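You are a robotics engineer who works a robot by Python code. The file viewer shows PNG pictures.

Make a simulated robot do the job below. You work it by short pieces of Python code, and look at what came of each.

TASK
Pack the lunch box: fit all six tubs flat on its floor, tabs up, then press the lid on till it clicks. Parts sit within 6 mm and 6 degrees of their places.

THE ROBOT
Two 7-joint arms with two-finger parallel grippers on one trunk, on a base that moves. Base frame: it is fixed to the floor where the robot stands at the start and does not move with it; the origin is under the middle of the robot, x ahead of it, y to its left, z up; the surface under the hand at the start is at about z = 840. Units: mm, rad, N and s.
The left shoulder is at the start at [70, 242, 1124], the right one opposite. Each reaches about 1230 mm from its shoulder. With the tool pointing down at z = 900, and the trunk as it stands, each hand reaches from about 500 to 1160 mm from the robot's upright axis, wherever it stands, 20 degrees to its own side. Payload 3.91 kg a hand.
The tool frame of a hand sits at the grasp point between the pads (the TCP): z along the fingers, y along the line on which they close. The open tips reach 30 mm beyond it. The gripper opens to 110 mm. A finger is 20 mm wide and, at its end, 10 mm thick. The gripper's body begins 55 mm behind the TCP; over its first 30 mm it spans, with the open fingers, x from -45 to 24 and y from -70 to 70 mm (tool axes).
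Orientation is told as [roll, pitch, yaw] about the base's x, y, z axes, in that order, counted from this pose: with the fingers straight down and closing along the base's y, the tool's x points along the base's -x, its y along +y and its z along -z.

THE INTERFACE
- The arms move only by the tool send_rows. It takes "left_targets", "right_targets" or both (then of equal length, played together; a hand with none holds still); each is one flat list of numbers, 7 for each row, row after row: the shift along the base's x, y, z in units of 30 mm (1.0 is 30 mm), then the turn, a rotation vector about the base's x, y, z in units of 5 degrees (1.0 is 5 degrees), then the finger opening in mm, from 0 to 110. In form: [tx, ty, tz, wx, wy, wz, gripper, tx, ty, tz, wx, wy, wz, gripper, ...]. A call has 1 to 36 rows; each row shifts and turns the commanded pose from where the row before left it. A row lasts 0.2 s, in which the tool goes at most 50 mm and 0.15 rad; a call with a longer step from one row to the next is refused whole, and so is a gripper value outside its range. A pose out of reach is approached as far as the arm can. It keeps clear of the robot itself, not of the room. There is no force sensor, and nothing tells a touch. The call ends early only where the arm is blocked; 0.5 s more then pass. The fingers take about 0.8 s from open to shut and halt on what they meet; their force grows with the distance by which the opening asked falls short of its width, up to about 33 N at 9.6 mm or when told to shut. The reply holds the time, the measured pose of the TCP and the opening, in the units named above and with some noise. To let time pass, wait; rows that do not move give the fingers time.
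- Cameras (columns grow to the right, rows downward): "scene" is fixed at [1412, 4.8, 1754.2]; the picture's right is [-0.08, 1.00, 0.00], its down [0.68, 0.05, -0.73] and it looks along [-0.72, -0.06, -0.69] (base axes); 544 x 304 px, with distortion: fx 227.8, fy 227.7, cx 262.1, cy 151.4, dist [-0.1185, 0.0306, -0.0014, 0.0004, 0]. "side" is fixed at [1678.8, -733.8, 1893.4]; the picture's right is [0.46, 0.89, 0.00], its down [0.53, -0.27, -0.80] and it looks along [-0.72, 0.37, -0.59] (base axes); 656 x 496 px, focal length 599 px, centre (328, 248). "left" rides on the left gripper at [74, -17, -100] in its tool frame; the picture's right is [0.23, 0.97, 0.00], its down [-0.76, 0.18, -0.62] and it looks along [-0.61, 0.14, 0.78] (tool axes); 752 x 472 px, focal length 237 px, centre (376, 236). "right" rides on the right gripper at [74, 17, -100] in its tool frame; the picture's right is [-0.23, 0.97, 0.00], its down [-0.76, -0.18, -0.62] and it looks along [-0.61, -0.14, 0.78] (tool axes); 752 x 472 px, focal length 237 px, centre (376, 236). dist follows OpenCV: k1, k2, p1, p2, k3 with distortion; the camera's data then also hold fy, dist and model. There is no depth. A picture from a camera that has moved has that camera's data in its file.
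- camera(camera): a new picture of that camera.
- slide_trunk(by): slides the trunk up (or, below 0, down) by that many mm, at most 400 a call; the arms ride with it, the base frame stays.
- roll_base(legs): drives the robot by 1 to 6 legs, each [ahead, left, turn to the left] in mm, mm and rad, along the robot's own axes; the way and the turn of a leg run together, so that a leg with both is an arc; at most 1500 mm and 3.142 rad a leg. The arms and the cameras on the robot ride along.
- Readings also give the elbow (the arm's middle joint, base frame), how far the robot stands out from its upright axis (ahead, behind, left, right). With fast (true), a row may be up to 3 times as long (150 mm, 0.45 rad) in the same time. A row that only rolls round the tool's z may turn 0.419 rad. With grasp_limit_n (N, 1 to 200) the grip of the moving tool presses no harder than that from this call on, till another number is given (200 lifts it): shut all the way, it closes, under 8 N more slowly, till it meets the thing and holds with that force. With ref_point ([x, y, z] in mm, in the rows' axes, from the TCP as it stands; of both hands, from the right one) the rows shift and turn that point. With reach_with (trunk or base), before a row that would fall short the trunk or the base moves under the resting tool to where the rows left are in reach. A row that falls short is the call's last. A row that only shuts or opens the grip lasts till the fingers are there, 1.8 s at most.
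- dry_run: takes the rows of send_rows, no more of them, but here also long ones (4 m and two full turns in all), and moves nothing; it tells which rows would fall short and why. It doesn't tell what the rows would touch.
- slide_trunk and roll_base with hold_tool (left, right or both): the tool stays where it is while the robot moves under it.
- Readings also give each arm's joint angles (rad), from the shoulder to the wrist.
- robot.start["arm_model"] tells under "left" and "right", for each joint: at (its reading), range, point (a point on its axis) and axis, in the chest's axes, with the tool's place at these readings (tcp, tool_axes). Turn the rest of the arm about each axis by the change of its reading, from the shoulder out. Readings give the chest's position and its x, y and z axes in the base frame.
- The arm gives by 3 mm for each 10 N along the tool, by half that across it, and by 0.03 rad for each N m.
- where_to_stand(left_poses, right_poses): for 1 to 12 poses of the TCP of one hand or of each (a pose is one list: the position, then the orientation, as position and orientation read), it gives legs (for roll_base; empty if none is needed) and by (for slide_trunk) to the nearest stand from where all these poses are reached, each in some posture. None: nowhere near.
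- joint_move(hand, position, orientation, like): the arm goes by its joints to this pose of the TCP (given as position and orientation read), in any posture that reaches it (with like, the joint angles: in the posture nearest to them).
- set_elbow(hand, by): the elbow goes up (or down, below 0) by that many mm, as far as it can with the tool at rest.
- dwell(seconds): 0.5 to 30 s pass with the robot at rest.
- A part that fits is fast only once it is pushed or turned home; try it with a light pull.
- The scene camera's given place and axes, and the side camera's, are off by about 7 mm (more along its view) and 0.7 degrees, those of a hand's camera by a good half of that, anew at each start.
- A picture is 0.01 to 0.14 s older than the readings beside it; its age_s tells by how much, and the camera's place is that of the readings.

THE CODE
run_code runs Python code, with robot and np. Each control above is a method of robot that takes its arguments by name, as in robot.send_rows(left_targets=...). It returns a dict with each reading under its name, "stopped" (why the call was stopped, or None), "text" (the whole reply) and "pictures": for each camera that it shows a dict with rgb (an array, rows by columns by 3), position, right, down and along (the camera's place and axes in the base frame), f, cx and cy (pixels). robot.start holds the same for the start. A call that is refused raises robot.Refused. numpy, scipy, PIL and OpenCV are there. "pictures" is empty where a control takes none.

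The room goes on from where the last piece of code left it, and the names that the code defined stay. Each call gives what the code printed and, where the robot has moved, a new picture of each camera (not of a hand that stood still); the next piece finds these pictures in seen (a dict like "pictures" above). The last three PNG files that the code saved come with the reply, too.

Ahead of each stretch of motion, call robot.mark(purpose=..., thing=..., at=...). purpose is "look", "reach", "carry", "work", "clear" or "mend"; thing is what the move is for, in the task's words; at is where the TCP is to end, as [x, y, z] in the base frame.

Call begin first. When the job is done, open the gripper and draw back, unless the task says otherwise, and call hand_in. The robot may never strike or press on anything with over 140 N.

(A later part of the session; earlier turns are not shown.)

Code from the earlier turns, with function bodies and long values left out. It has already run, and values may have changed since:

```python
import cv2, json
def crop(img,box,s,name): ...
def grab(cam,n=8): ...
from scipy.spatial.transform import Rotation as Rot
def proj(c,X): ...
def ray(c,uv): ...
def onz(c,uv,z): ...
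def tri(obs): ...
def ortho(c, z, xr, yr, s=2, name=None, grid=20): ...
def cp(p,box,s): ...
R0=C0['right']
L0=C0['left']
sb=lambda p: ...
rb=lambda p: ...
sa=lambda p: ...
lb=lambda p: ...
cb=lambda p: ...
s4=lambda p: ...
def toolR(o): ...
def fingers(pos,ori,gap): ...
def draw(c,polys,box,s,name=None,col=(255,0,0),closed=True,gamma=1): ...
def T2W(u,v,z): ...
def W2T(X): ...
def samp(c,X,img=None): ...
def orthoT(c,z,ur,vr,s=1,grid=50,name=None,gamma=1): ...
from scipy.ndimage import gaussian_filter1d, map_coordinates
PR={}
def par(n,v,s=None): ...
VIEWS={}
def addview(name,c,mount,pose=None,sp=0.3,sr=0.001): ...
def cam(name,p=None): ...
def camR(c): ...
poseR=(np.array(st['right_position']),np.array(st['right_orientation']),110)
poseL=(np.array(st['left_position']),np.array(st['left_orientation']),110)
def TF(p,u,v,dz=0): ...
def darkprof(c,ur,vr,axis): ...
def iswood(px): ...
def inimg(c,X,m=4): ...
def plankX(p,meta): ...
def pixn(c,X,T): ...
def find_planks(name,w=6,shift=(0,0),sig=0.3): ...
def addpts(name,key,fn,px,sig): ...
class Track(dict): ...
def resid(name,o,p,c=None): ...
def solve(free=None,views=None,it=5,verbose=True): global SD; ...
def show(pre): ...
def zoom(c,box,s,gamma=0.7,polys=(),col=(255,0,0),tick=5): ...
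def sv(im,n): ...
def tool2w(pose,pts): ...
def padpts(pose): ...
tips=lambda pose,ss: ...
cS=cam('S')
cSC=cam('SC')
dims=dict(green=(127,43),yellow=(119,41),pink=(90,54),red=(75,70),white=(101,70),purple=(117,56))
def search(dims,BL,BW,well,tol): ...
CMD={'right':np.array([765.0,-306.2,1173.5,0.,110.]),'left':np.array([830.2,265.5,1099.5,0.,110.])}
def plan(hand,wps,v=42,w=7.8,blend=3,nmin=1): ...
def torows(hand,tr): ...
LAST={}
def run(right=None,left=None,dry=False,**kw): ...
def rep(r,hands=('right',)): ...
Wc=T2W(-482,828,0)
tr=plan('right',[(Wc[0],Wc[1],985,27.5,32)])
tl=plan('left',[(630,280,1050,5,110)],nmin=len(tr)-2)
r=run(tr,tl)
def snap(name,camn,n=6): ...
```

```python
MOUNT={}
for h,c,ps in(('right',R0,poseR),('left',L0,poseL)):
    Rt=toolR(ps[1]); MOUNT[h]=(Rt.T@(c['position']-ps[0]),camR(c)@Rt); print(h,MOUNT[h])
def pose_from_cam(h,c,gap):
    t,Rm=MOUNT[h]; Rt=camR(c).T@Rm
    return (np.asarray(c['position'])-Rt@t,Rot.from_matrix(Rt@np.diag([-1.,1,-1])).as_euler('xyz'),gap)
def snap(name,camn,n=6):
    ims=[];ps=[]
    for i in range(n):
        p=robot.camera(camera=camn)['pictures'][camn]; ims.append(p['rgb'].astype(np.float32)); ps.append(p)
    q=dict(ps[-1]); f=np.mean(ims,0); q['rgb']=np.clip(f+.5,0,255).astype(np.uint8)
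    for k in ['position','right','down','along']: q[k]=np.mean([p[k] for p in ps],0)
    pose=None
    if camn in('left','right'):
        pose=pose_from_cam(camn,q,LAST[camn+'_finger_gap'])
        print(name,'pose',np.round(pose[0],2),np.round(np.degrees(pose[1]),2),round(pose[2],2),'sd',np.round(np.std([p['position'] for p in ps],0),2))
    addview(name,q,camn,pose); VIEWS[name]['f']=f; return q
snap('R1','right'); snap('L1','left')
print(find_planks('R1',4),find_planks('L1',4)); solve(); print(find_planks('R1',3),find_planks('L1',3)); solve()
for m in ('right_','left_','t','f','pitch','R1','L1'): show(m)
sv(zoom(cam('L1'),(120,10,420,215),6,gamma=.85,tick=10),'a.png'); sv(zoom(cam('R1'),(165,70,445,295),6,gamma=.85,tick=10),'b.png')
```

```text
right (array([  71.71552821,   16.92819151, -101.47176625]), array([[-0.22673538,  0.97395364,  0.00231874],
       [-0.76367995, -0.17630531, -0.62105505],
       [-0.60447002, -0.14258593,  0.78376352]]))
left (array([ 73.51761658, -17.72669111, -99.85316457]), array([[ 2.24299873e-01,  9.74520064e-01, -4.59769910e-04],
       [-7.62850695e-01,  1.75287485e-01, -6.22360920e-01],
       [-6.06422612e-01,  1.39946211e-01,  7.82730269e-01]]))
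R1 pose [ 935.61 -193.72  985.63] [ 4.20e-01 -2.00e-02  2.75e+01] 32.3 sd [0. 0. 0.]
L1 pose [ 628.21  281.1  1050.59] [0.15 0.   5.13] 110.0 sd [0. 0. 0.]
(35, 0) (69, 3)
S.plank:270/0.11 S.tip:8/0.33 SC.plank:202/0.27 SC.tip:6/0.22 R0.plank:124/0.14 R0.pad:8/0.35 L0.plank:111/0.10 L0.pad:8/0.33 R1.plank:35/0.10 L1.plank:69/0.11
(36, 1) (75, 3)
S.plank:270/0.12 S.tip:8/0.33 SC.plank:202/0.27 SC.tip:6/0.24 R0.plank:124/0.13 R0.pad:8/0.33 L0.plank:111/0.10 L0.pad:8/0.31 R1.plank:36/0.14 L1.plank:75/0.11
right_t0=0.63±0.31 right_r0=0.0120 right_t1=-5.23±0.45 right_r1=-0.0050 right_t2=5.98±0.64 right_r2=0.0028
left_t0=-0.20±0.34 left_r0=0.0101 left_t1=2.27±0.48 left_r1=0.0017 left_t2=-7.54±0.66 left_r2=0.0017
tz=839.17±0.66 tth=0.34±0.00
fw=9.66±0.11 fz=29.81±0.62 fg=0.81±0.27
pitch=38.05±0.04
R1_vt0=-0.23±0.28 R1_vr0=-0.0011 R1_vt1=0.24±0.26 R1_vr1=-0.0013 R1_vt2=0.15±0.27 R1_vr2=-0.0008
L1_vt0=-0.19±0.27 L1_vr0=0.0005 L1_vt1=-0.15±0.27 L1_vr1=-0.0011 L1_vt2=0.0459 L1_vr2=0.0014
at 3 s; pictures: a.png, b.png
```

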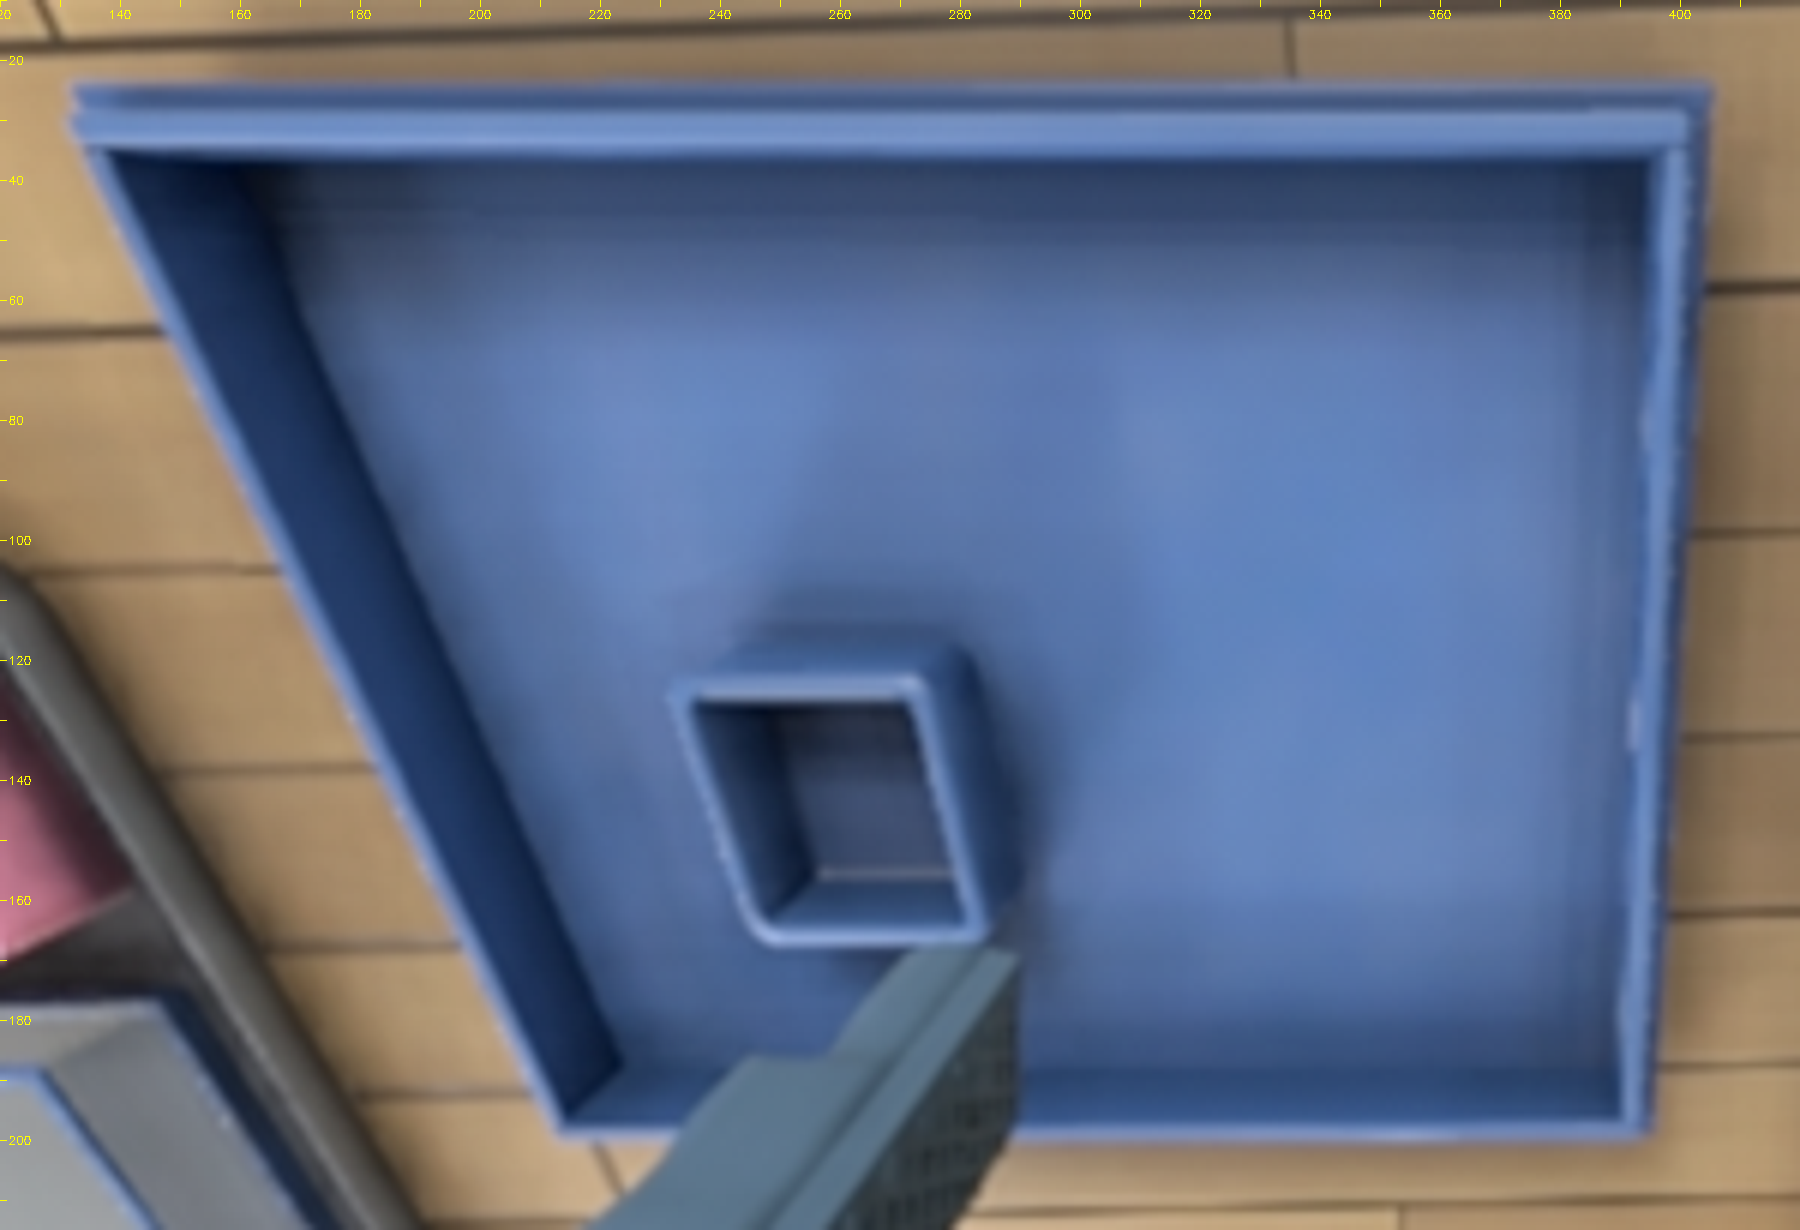

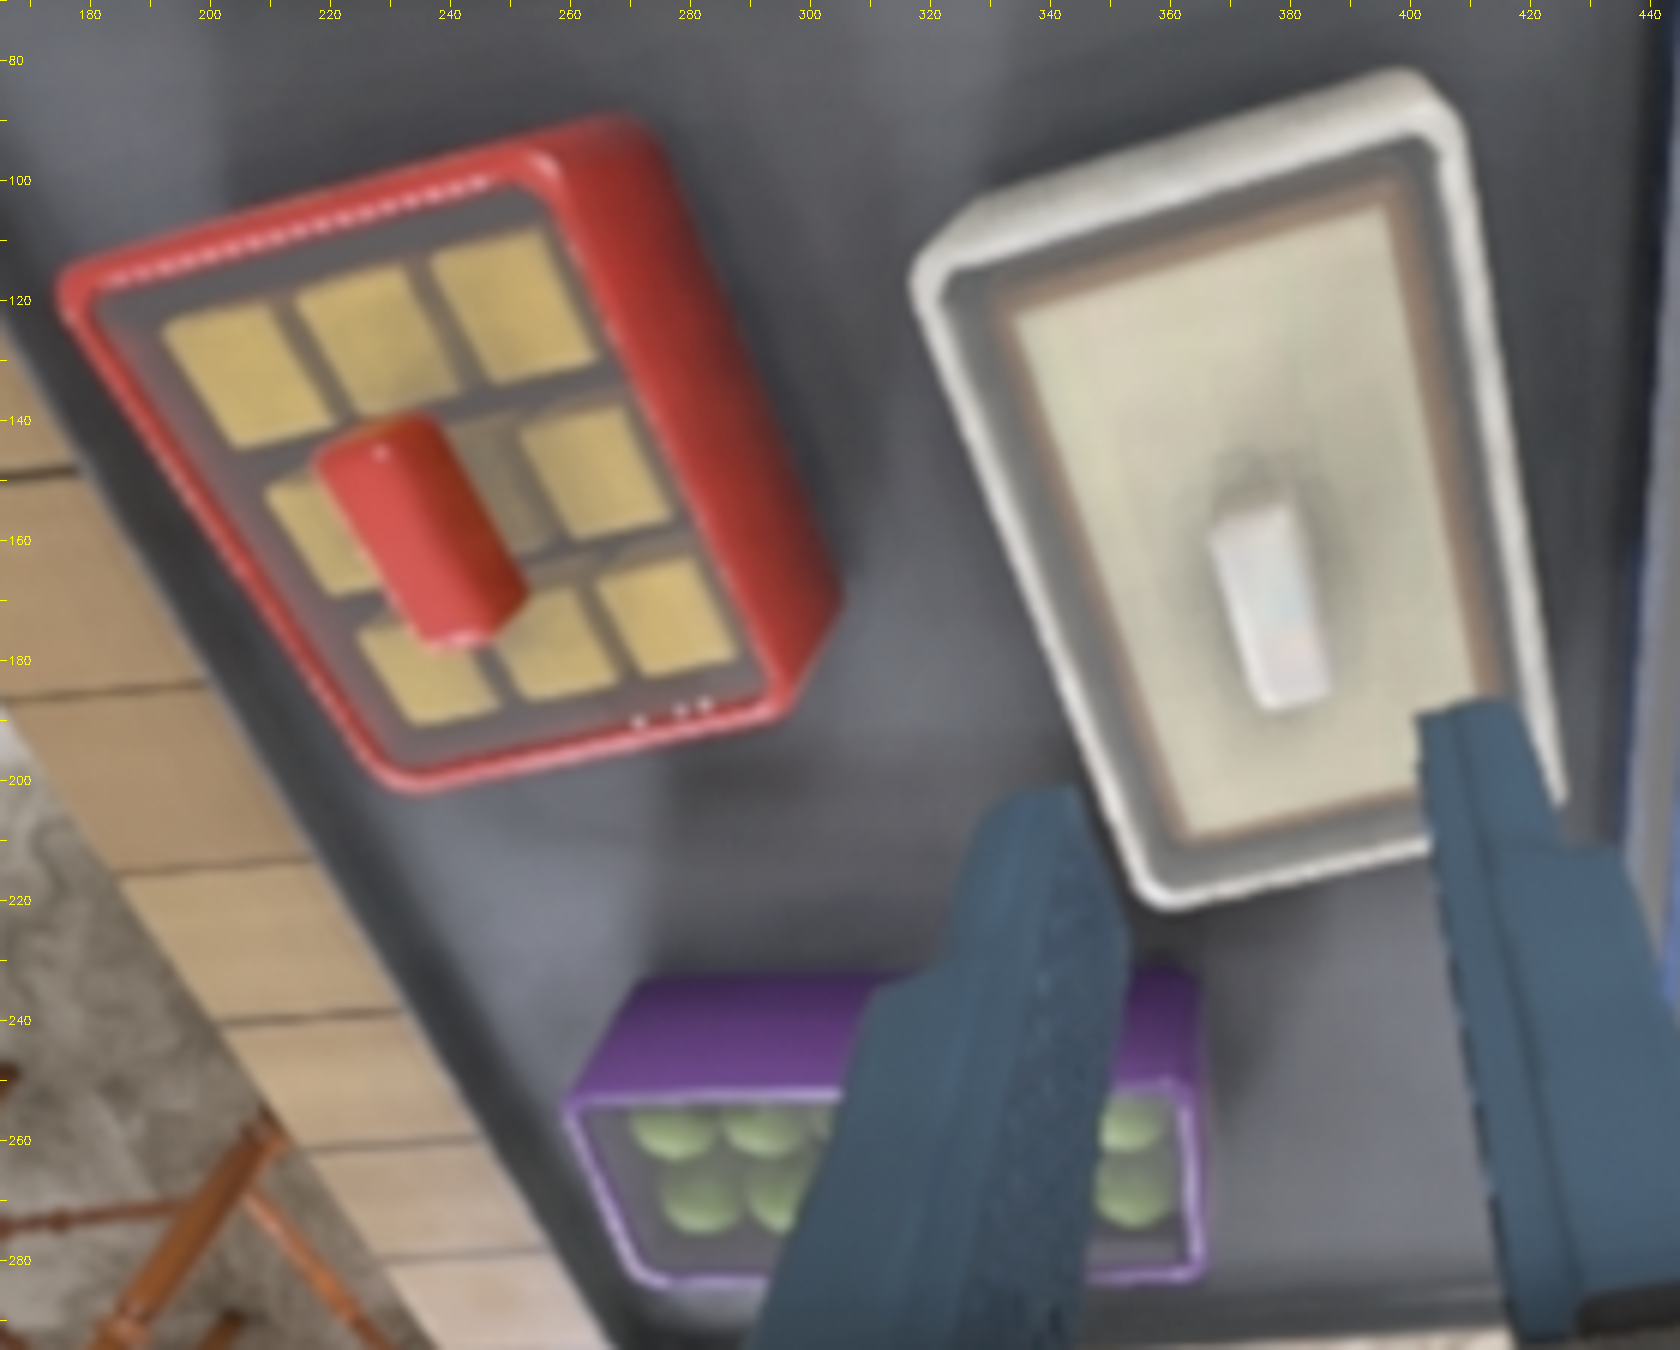

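```python
print({k:(v['position'],v['age_s']) for k,v in r['pictures'].items()}, VIEWS['R1']['c']['position'], seen['right']['position'])
for h,s in(('right',1),('left',-1)):
    al=np.array([-0.6054,-s*0.1405,0.7834]); al/=np.linalg.norm(al); ri=np.array([al[1],-al[0],0]); ri/=np.linalg.norm(ri); MOUNT[h]=(np.array([73.7,s*17.1,-100.]),np.array([ri,np.cross(al,ri),al]))
for n,V in VIEWS.items():
    if V['pose'] is not None:
        V['pose']=pose_from_cam(V['m'],V['c'],V['pose'][2]); print(n,np.round(V['pose'][0],1),np.round(np.degrees(V['pose'][1]),2))
poseR=VIEWS['R0']['pose']; poseL=VIEWS['L0']['pose']
addpts('R0','pad',padpts(poseR),[(283.2,214.3),(296.7,237.7),(470.8,173.2),(471.0,204.2)],0.4)
addpts('L0','pad',padpts(poseL),[(290.0,169.8),(289.4,197.8),(460.8,206.3),(449.2,228.6)],0.4)
addpts('R1','pad',lambda p,f=padpts(VIEWS['R1']['pose']):f(p)[:3],[(344.2,201.0),(353.7,226.5),(400.8,189.2)],0.4)
for n in('R0','L0','R1'): VIEWS[n]['obs']['pad']['robust']=False
solve(it=6)
for m in ('right_','left_','t','f','pitch','R0','L0','R1','L1'): show(m)
for n in('R0','L0','R1'): print(n,np.round(resid(n,VIEWS[n]['obs']['pad'],PR)*.4,1))
sv(orthoT(cam('L1'),879,(-170,110),(575,780),6,10),'a.png'); sv(orthoT(cam('R1'),884,(-650,-420),(750,900),7,10),'b.png')
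```

```text
{} [ 864.5 -212.5 1087.2] [ 864.5 -212.5 1087.2]
R0 [ 766.9 -306.6 1174.9] [-0.12  0.   -0.1 ]
L0 [ 830.5  264.8 1099.4] [ 0.04  0.06 -0.05]
R1 [ 937.5 -193.3  987.1] [ 0.3   0.04 27.46]
L1 [ 628.6  280.4 1050.5] [ 0.19 -0.05  5.03]
S.plank:270/0.12 S.tip:8/0.43 SC.plank:202/0.27 SC.tip:6/0.27 R0.plank:124/0.13 R0.pad:8/0.30 L0.plank:111/0.10 L0.pad:8/0.22 R1.plank:36/0.12 R1.pad:6/0.31 L1.plank:75/0.10
right_t0=0.74±0.25 right_r0=0.0137 right_t1=-3.14±0.43 right_r1=-0.0043 right_t2=6.28±0.58 right_r2=0.0015
left_t0=-1.05±0.34 left_r0=0.0083 left_t1=2.19±0.47 left_r1=0.0020 left_t2=-7.55±0.57 left_r2=0.0005
tz=839.74±0.63 tth=0.34±0.00
fw=9.59±0.09 fz=29.81±0.58 fg=0.72±0.16
pitch=38.04±0.04
R0_vt0=0.0182 R0_vr0=0.0011 R0_vt1=0.0769 R0_vr1=0.0008 R0_vt2=-0.0056 R0_vr2=0.0006
L0_vt0=0.24±0.27 L0_vr0=-0.0005 L0_vt1=0.0968 L0_vr1=0.0013 L0_vt2=0.0230 L0_vr2=-0.0011
R1_vt0=-0.0117 R1_vr0=-0.0008 R1_vt1=-0.10±0.24 R1_vr1=-0.0009 R1_vt2=0.0265 R1_vr2=-0.0006
L1_vt0=-0.25±0.27 L1_vr0=0.0007 L1_vt1=-0.0776 L1_vr1=-0.0013 L1_vt2=-0.0482 L1_vr2=0.0011
R0 [-0.1 -0.5 -0.1  0.2  0.2  0.9 -0.3 -0.1]
L0 [ 0.   0.1  0.3 -0.3  0.  -0.  -0.2  0.2]
R1 [ 0.1 -0.2 -0.1  0.2  0.2 -0.4]
at 3 s; pictures: a.png, b.png
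```

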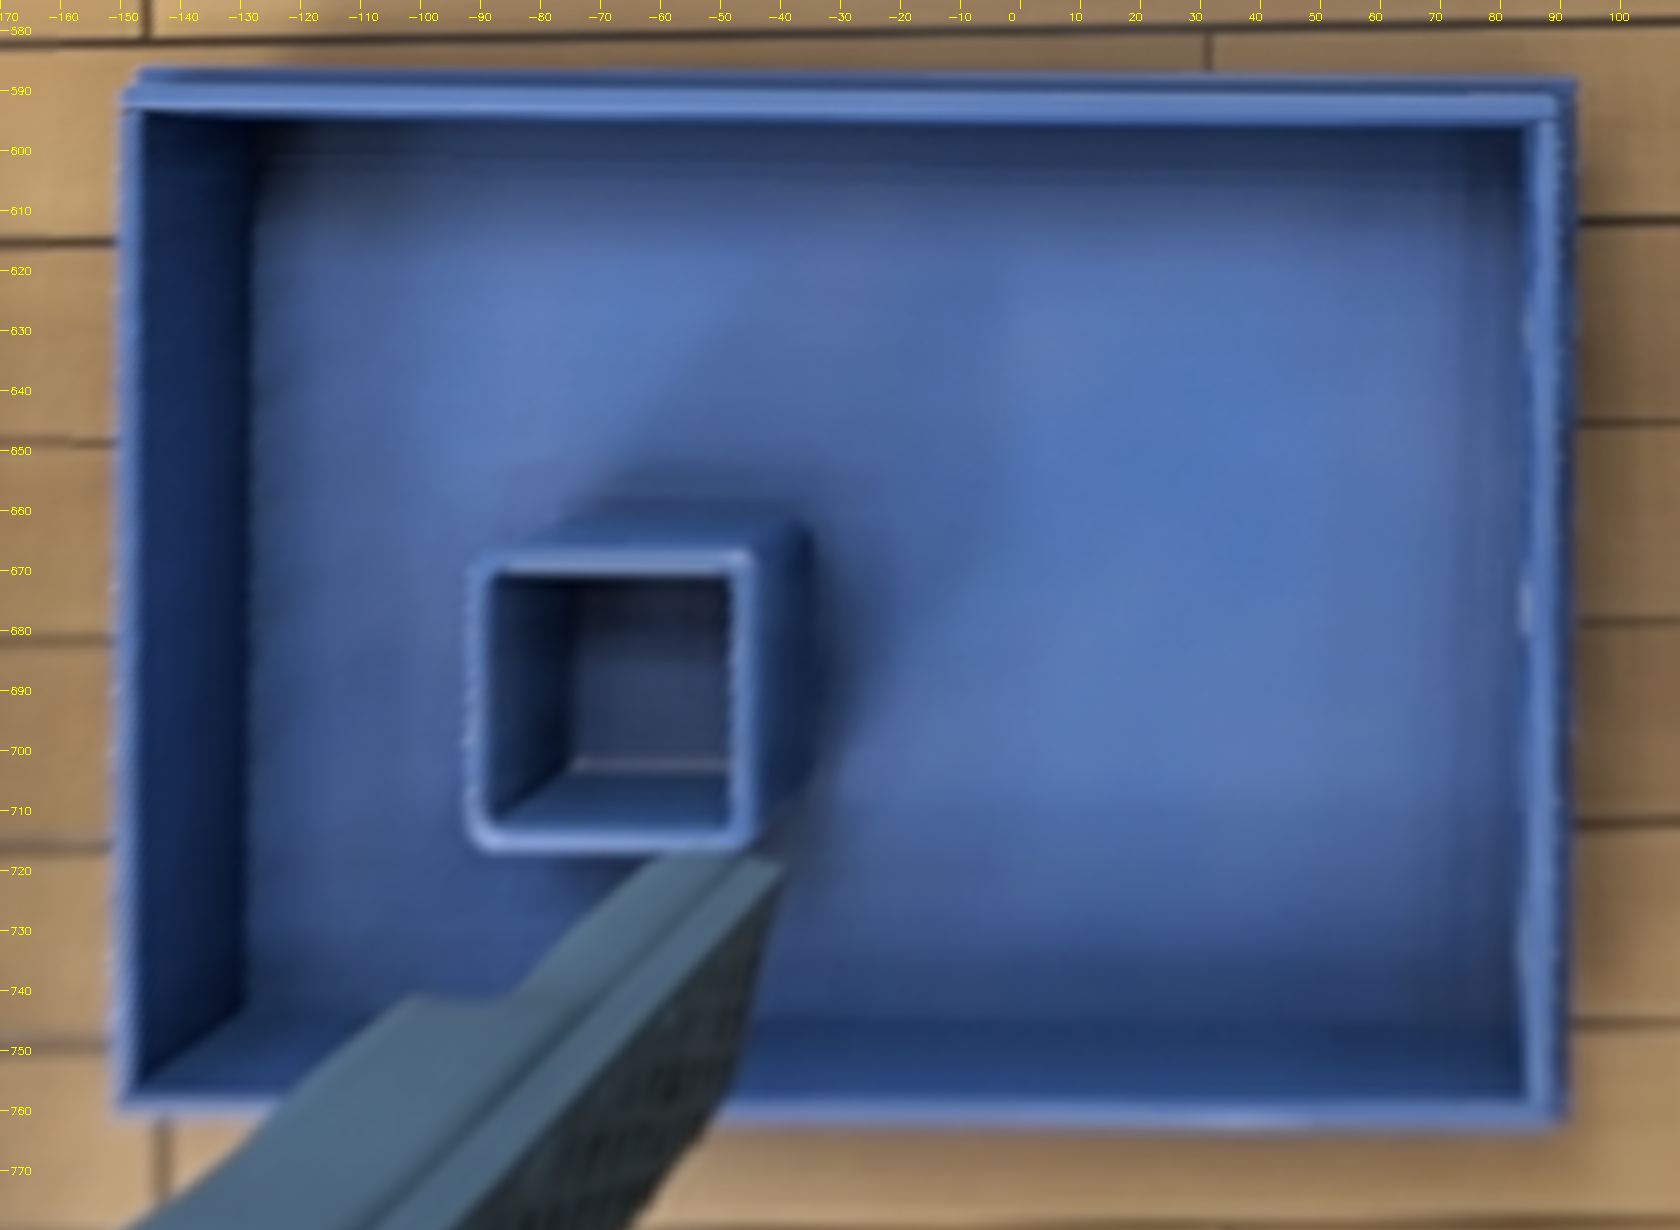

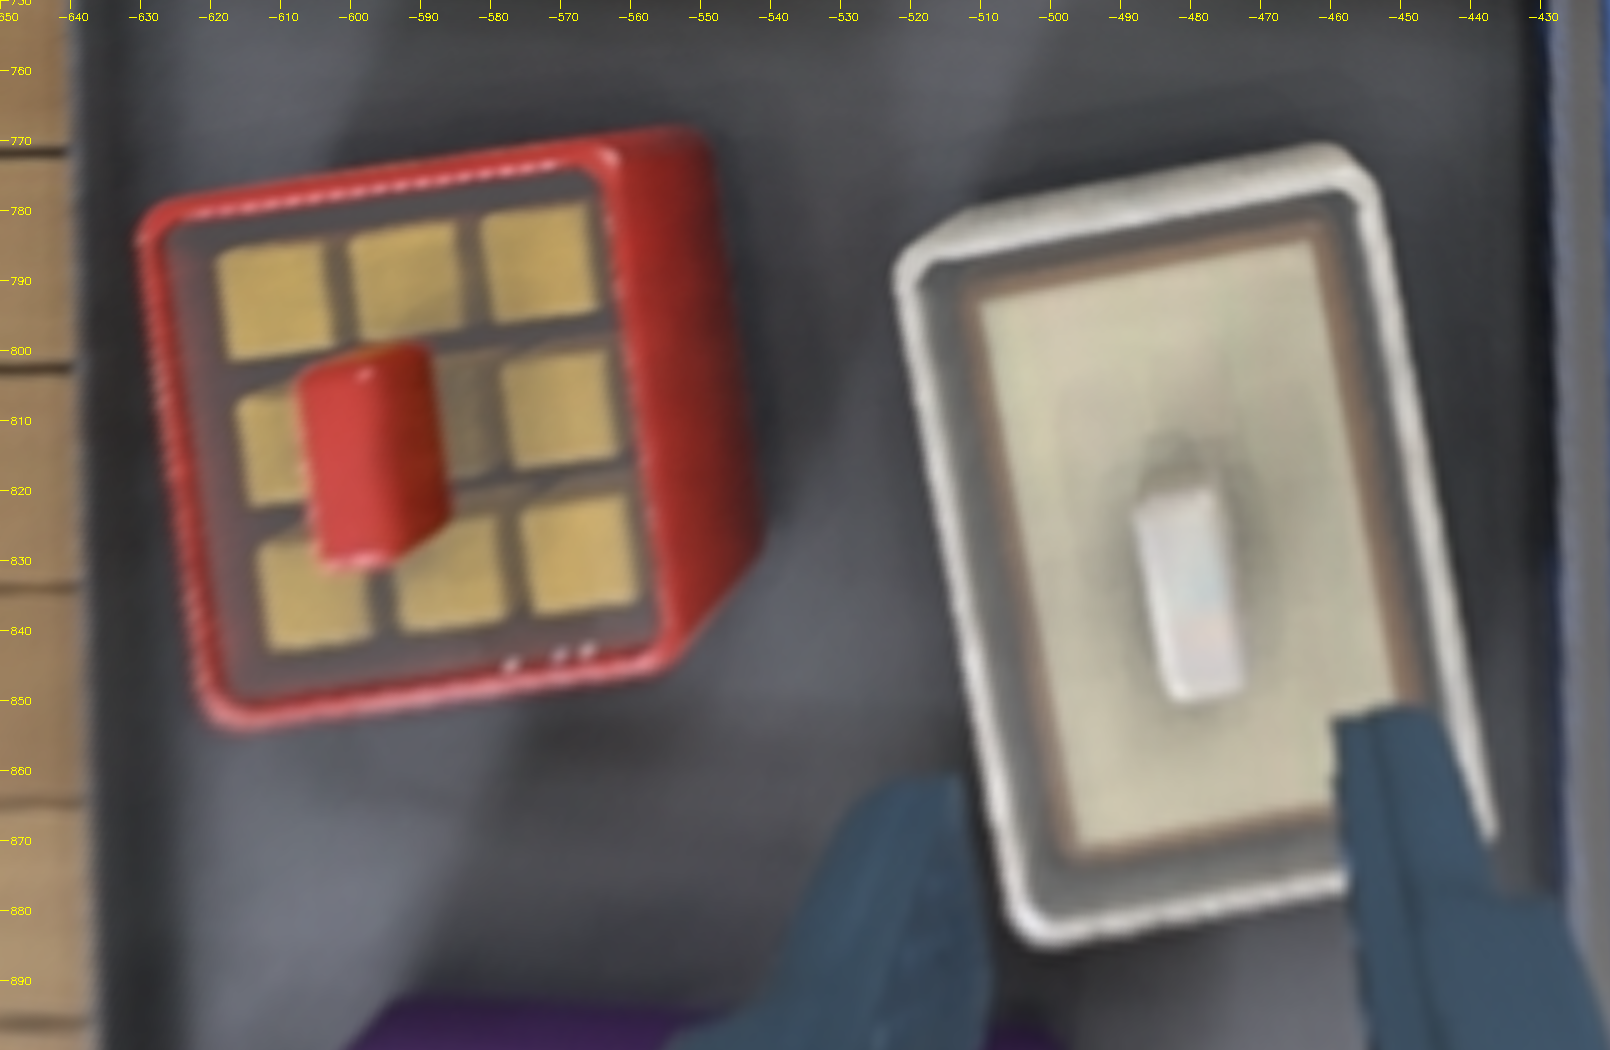

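```python
TUBS=list(dims)
init=dict(green=(-569.5,697.5,-71.5),yellow=(-418.5,698.5,-71.5),pink=(-287,692.5,-68.5),red=(-592,811.5,25.3),white=(-480,829,28.3),purple=(-563,946,-73.7))
par('H',40,3); par('zt',844,3); par('rc',5,1); par('rb',1.5,.5); par('rw',3.2,1); par('tabL',28,2); par('tabW',10,1); par('tabH',14,2)
def newpose(key,x,y,yaw,s=None): par(key+'_x',x,s); par(key+'_y',y,s); par(key+'_a',yaw,s)
for n,(u,v,a) in init.items():
    X=T2W(u,v,0); newpose(n+'0',X[0],X[1],a); par(n+'_L',dims[n][0],5); par(n+'_W',dims[n][1],5)
def Rz(a): a=np.radians(a); return np.array([[np.cos(a),-np.sin(a),0],[np.sin(a),np.cos(a),0],[0,0,1]])
def flat(key,zname): return lambda p:(np.array([p[key+'_x'],p[key+'_y'],p[zname]]),Rz(p[key+'_a']))
SIDES=np.array([[1,0,0],[0,1,0],[-1,0,0],[0,-1,0.]]); EZ=np.array([0,0,1.])
def tubness(n,px):
    r,g,b=px[...,0],px[...,1],px[...,2]; s=r+g+b+30
    return {'red':(r-g-.5*abs(g-b))/s*3,'pink':(r-g)/s*6,'green':(g-np.maximum(r,b))/s*5,'yellow':(np.minimum(r,g*1.2)-b)/s*3,'purple':(np.minimum(r*1.2,b)-g)/s*7,
      'white':(np.minimum(np.minimum(r,g),b)-70)/110,'blue':(b-r)/s*4,'lum':s/400}[n]
def measure(name,X,T,Nout,cls,w,minin=.35,mind=.15,half=1.5):
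    """X,T,Nout 3D; returns keep idx, px, n"""
    c=cam(name); f=VIEWS[name]['f']; ok=inimg(c,X,5); a=proj(c,X); n=pixn(c,X,T); n*=np.sign(((proj(c,X+Nout*.1)-a)*n).sum(1))[:,None]; t=np.c_[n[:,1],-n[:,0]]
    o=np.arange(-w-3,w+3.01,.25); s=np.linspace(-half,half,5)
    G=(a[:,None,None]+o[None,:,None,None]*n[:,None,None]+s[None,None,:,None]*t[:,None,None]-.5).astype(np.float32)
    pr=cv2.remap(f,G[...,0].reshape(len(X),-1),G[...,1].reshape(len(X),-1),cv2.INTER_CUBIC).reshape(len(X),len(o),5,3).mean(2)
    g=np.linalg.norm(gaussian_filter1d(pr,1.6,axis=1,order=1),axis=2); tb=tubness(cls,pr); keep=[];px=[]
    for i in np.where(ok)[0]:
        best=None
        for j in range(12,len(o)-12):
            if g[i,j]>=g[i,j-1] and g[i,j]>g[i,j+1] and g[i,j]>.8 and tb[i,j-5]>minin and tb[i,j-5]-tb[i,j+5]>mind:
                sc=(tb[i,j-5]-tb[i,j+5])*np.exp(-.5*(o[j]/w)**2)
                if best is None or sc>best[0]: best=(sc,j)
        if best:
            j=best[1]; d=(g[i,j-1]-g[i,j+1])/(2*(g[i,j-1]-2*g[i,j]+g[i,j+1])); keep.append(i); px.append(a[i]+(o[j]+d*.25)*n[i])
    keep=np.array(keep,int); return keep,np.array(px).reshape(-1,2),n[keep]
def edgeobs(name,key,frame,items,cls,w,sig=.35,**kw):
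    """items: list of (fn(p)->local pts, tangent, outward dir)"""
    if not items: VIEWS[name]['obs'].pop(key,None); return 0
    def allX(p):
        o,R=frame(p); return o+np.vstack([it[0](p) for it in items])@R.T
    o,R=frame(PR); cnt=[len(it[0](PR)) for it in items]
    T=np.repeat([it[1] for it in items],cnt,0)@R.T; N=np.repeat([it[2] for it in items],cnt,0)@R.T
    keep,px,n=measure(name,allX(PR),T,N,cls,w,**kw)
    if len(keep)<3: VIEWS[name]['obs'].pop(key,None); return 0
    VIEWS[name]['obs'][key]=dict(fn=lambda p:allX(p)[keep],px=px,n=n,sig=sig,ids=np.repeat(np.arange(len(items)),cnt)[keep]); return len(keep)
def boxsil(C,hl,hw,z0,z1,rc,rbt,rbb,step,cen=lambda p:np.zeros(3),top=True,bottom=True,vert=True):
    """silhouette items of a rounded box; C camera in the local frame; all sizes are functions of p"""
    items=[]; c0=cen(PR); C=C-c0; hh=lambda p,k:(hl(p),hw(p)) if k%2==0 else (hw(p),hl(p)); vis=[C@SIDES[k]>hh(PR,k)[0] for k in range(4)]
    for k in range(4):
        n=SIDES[k]; t=SIDES[(k+1)%4]; a,b=hh(PR,k); m=b-rc(PR)-1
        if m>0.5 and ((vis[k] and bottom) or (not vis[k] and top)):
            s=np.linspace(-m,m,max(2,int(2*m/step))); zf,sg,rb=(z0,1,rbb) if vis[k] else (z1,-1,rbt)
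            d=n*a+EZ*zf(PR)-C; d-=t*(d@t); e=np.cross(d,t); e/=np.linalg.norm(e); e*=np.sign(e@n)
            items.append((lambda p,n=n,t=t,s=s,k=k,zf=zf,sg=sg,e=e,rb=rb:cen(p)+n*(hh(p,k)[0]-rb(p))+EZ*(zf(p)+sg*rb(p))+e*rb(p)+s[:,None]*t,t,e))
        if vert and vis[k]!=vis[(k+1)%4]:
            d=n*a+t*b-C; d[2]=0; e=np.cross(d,EZ); e/=np.linalg.norm(e); e*=np.sign(e@(n+t)); s=np.linspace(.25,.75,3)
            items.append((lambda p,n=n,t=t,k=k,e=e,s=s:cen(p)+n*(hh(p,k)[0]-rc(p))+t*(hh(p,k)[1]-rc(p))+e*rc(p)+(z0(p)+s*(z1(p)-z0(p)))[:,None]*EZ,EZ,e))
    return items
def rectedge(hl,hw,z,step,sign,margin=6,sides=range(4),cen=lambda p:np.zeros(3)):
    items=[]; hh=lambda p,k:(hl(p),hw(p)) if k%2==0 else (hw(p),hl(p))
    for k in sides:
        n=SIDES[k]; t=SIDES[(k+1)%4]; m=hh(PR,k)[1]-margin; s=np.linspace(-m,m,max(2,int(2*m/step)))
        items.append((lambda p,n=n,t=t,s=s,k=k:cen(p)+n*hh(p,k)[0]+EZ*z(p)+s[:,None]*t,t,n*sign))
    return items
K=lambda n:(lambda p:p[n])
par('rbb',1.5,1.5)
def find_tub(name,n,frame,w=2.5,tab=True,bottom=True,inner=True):
    o,R=frame(PR); C=R.T@(cam(name)['position']-o); hand=VIEWS[name]['m'] in('left','right'); step=5 if hand else 8; near=np.linalg.norm(C)<330
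    hl=lambda p:p[n+'_L']/2; hw=lambda p:p[n+'_W']/2
    a=edgeobs(name,n,frame,boxsil(C,hl,hw,lambda p:0,K('H'),K('rc'),K('rb'),K('rbb'),step,bottom=bottom,vert=bottom),n,w,sig=.35 if hand else .45,minin=.3 if n!='white' else .1)
    if near and inner: a=(a,edgeobs(name,n+'_in',frame,rectedge(lambda p:hl(p)-p['rw'],lambda p:hw(p)-p['rw'],K('H'),step,-1),n,min(w,2),sig=.6))
    if tab and n!='white' and hand: edgeobs(name,n+'_tab',frame,boxsil(C,lambda p:p['tabL']/2,lambda p:p['tabW']/2,K('H'),lambda p:p['H']+p['tabH'],lambda p:1.5,lambda p:1.5,lambda p:0,4),n,w,sig=.6)
    return a
# box: local x = along u (long side), local y = -v
X=T2W(-31,676,0); newpose('box0',X[0],X[1],108.0)
for n,v in dict(BL=231.5,BW=163,zr=39.5,bt=4,be=3,zl=31,zf=4,wx=-35,wy=-15,wL=48,wW=50,zw=43,wt=4).items(): par(n,v,4)
def find_box(name,key,w=2.5,floor=True,well=True):
    frame=flat(key,'tz'); o,R=frame(PR); C=R.T@(cam(name)['position']-o); hand=VIEWS[name]['m'] in('left','right'); out=[]
    hl=lambda p:p['BL']/2; hw=lambda p:p['BW']/2; one=lambda p:1.0; zero=lambda p:0.
    ol=lambda p:hl(p)+p['bt']+p['be']; ow=lambda p:hw(p)+p['bt']+p['be']
    # outer silhouette: per side whichever of rim, ledge, foot sticks out most
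    items=[]
    for k in range(4):
        d=C@SIDES[k]; a=(hl,hw)[k%2](PR); c=[((a+PR['bt']-d)/(C[2]-PR['zr'])),((a+PR['bt']+PR['be']-d)/(C[2]-PR['zl'])),((a+PR['bt']+PR['be']-d)/C[2])]; j=int(np.argmax(c))
        items+=rectedge(*[(lambda p:hl(p)+p['bt'],lambda p:hw(p)+p['bt'],K('zr')),(ol,ow,K('zl')),(ol,ow,zero)][j],8,1,8,[k])
    out.append(edgeobs(name,'box_out',frame,items,'blue',w,sig=.5,minin=.2,mind=.25))
    if hand or name.startswith('S') and not name.startswith('SC'):
        out.append(edgeobs(name,'box_in',frame,rectedge(hl,hw,K('zr'),8,-1),'lum',w,sig=.35 if hand else .6,minin=.2,mind=.06))
        wc=lambda p:np.array([p['wx'],p['wy'],0])
        if well: out.append(edgeobs(name,'well_in',frame,rectedge(lambda p:p['wL']/2-p['wt'],lambda p:p['wW']/2-p['wt'],K('zw'),5,-1,4,cen=wc),'lum',w,sig=.35 if hand else .5,minin=.2,mind=.06))
        if floor:
            sides=[k for k in range(4) if (hl,hw)[k%2](PR)-C@SIDES[k]>50]
            out.append(edgeobs(name,'box_fl',frame,rectedge(hl,hw,K('zf'),10,1,sides=sides),'lum',w,sig=.7,minin=.1,mind=.03))
    return out
VT={'S':TUBS,'SC':[],'R0':TUBS,'L0':['purple'],'R1':['red','white','purple'],'L1':['pink','yellow','purple']}
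for w in (3.5,2):
    for v,ns in VT.items():
        for n in ns: find_tub(v,n,flat(n+'0','zt'),w if v!='S' else w*.7)
    print([find_box(v,'box0',w if v=='L1' else w*.7) for v in('S','L1','L0')])
    solve(verbose=w==2)
for m in ['H','z','r','tab','B','b','w']+TUBS: show(m)
def drawobs(name,box,s,keys=None,gamma=.85):
    im=zoom(cam(name),box,s,gamma=gamma,tick=10); c=cam(name)
    for k,o in VIEWS[name]['obs'].items():
        if keys and not any(k.startswith(x) for x in keys): continue
        r=resid(name,o,PR)*o['sig']
        for q,n,e in zip(o['px'],o['n'],r):
            a=((q-box[:2])*s-.5); b=a+n*e*s
            cv2.circle(im,tuple(np.round(a).astype(int).tolist()),2,(0,255,255),-1); cv2.line(im,tuple(np.round(a).astype(int).tolist()),tuple(np.round(b).astype(int).tolist()),(255,0,0),2)
    return im
sv(drawobs('L1',(0,10,420,310),4),'a.png'); sv(drawobs('R1',(165,70,445,295),5),'b.png'); sv(drawobs('S',(280,220,510,470),5),'c.png')
```

```text
[[94, 84, 23, 30], [86, 84, 24, 34], [28, 19, 0, 0]]
[[52, 82, 24, 25], [47, 84, 24, 27], [28, 20, 0, 0]]
S.plank:270/0.12 S.tip:8/0.29 S.green:33/0.11 S.yellow:22/0.17 S.pink:21/1.44 S.red:32/0.19 S.white:32/0.15 S.purple:38/0.21 S.box_out:52/0.59 S.box_in:82/0.36 S.well_in:24/0.25 S.box_fl:25/0.31 SC.plank:202/0.27 SC.tip:6/0.65 R0.plank:124/0.16 R0.pad:8/0.66 R0.green:53/0.11 R0.green_tab:16/0.28 R0.yellow:39/0.13 R0.yellow_tab:20/0.38 R0.pink:28/0.20 R0.pink_tab:20/1.04 R0.red:49/0.51 R0.red_tab:19/0.22 R0.white:46/0.25 R0.purple:57/0.36 R0.purple_tab:17/0.31 L0.plank:111/0.12 L0.pad:8/0.35 L0.purple:54/0.35 L0.purple_tab:19/0.58 L0.box_out:28/0.36 L0.box_in:20/0.32 R1.plank:36/0.16 R1.pad:6/0.71 R1.red:50/0.15 R1.red_in:42/0.60 R1.red_tab:20/0.32 R1.white:57/0.19 R1.white_in:49/0.46 R1.purple:37/0.25 R1.purple_in:26/0.33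 L1.plank:75/0.11 L1.pink:27/0.26 L1.pink_tab:18/0.74 L1.yellow:6/1.28 L1.purple:36/0.69 L1.purple_tab:17/0.34 L1.box_out:47/0.53 L1.box_in:84/0.42 L1.well_in:24/0.06 L1.box_fl:27/1.56
H=39.67±0.55
zt=845.09±0.78 zr=39.89±0.20 zl=39.38±0.90 zf=7.75±0.38 zw=42.14±0.33
right_t0=0.66±0.24 right_r0=0.0165 right_t1=-3.01±0.41 right_r1=-0.0046 right_t2=5.66±0.54 right_r2=0.0017 rc=6.99±0.27 rb=-0.39±0.24 rw=3.66±0.07 red0_x=956.95±0.33 red0_y=-304.09±0.18 red0_a=26.39±0.12 red_L=76.70±0.15 red_W=70.35±0.20 rbb=6.41±0.84
tabL=27.40±0.21 tabW=10.06±0.19 tabH=15.10±0.27
BL=231.09±0.25 BW=163.37±0.15
box0_x=650.54±0.27 box0_y=185.57±0.25 box0_a=107.99±0.05 bt=4.41±2.83 be=3.41±2.83
white0_x=937.56±0.30 white0_y=-192.36±0.13 white0_a=28.76±0.09 white_L=102.83±0.20 white_W=70.96±0.13 wx=-36.06±0.20 wy=-14.84±0.15 wL=48.09±2.67 wW=49.97±2.67 wt=3.87±1.34
green0_x=842.39±0.32 green0_y=-319.03±0.20 green0_a=-72.09±0.17 green_L=127.47±0.33 green_W=43.26±0.24
yellow0_x=795.06±0.28 yellow0_y=-174.04±0.17 yellow0_a=-71.61±0.16 yellow_L=118.69±0.29 yellow_W=41.88±0.25
pink0_x=745.85±0.26 pink0_y=-51.08±0.20 pink0_a=-67.83±0.15 pink_L=89.92±0.33 pink_W=54.75±0.20
red0_x=956.95±0.33 red0_y=-304.09±0.18 red0_a=26.39±0.12 red_L=76.70±0.15 red_W=70.35±0.20
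white0_x=937.56±0.30 white0_y=-192.36±0.13 white0_a=28.76±0.09 white_L=102.83±0.20 white_W=70.96±0.13
purple0_x=1074.82±0.39 purple0_y=-232.58±0.21 purple0_a=-74.24±0.12 purple_L=118.54±0.22 purple_W=54.63±0.22
at 3 s; pictures: a.png, b.png, c.png
```

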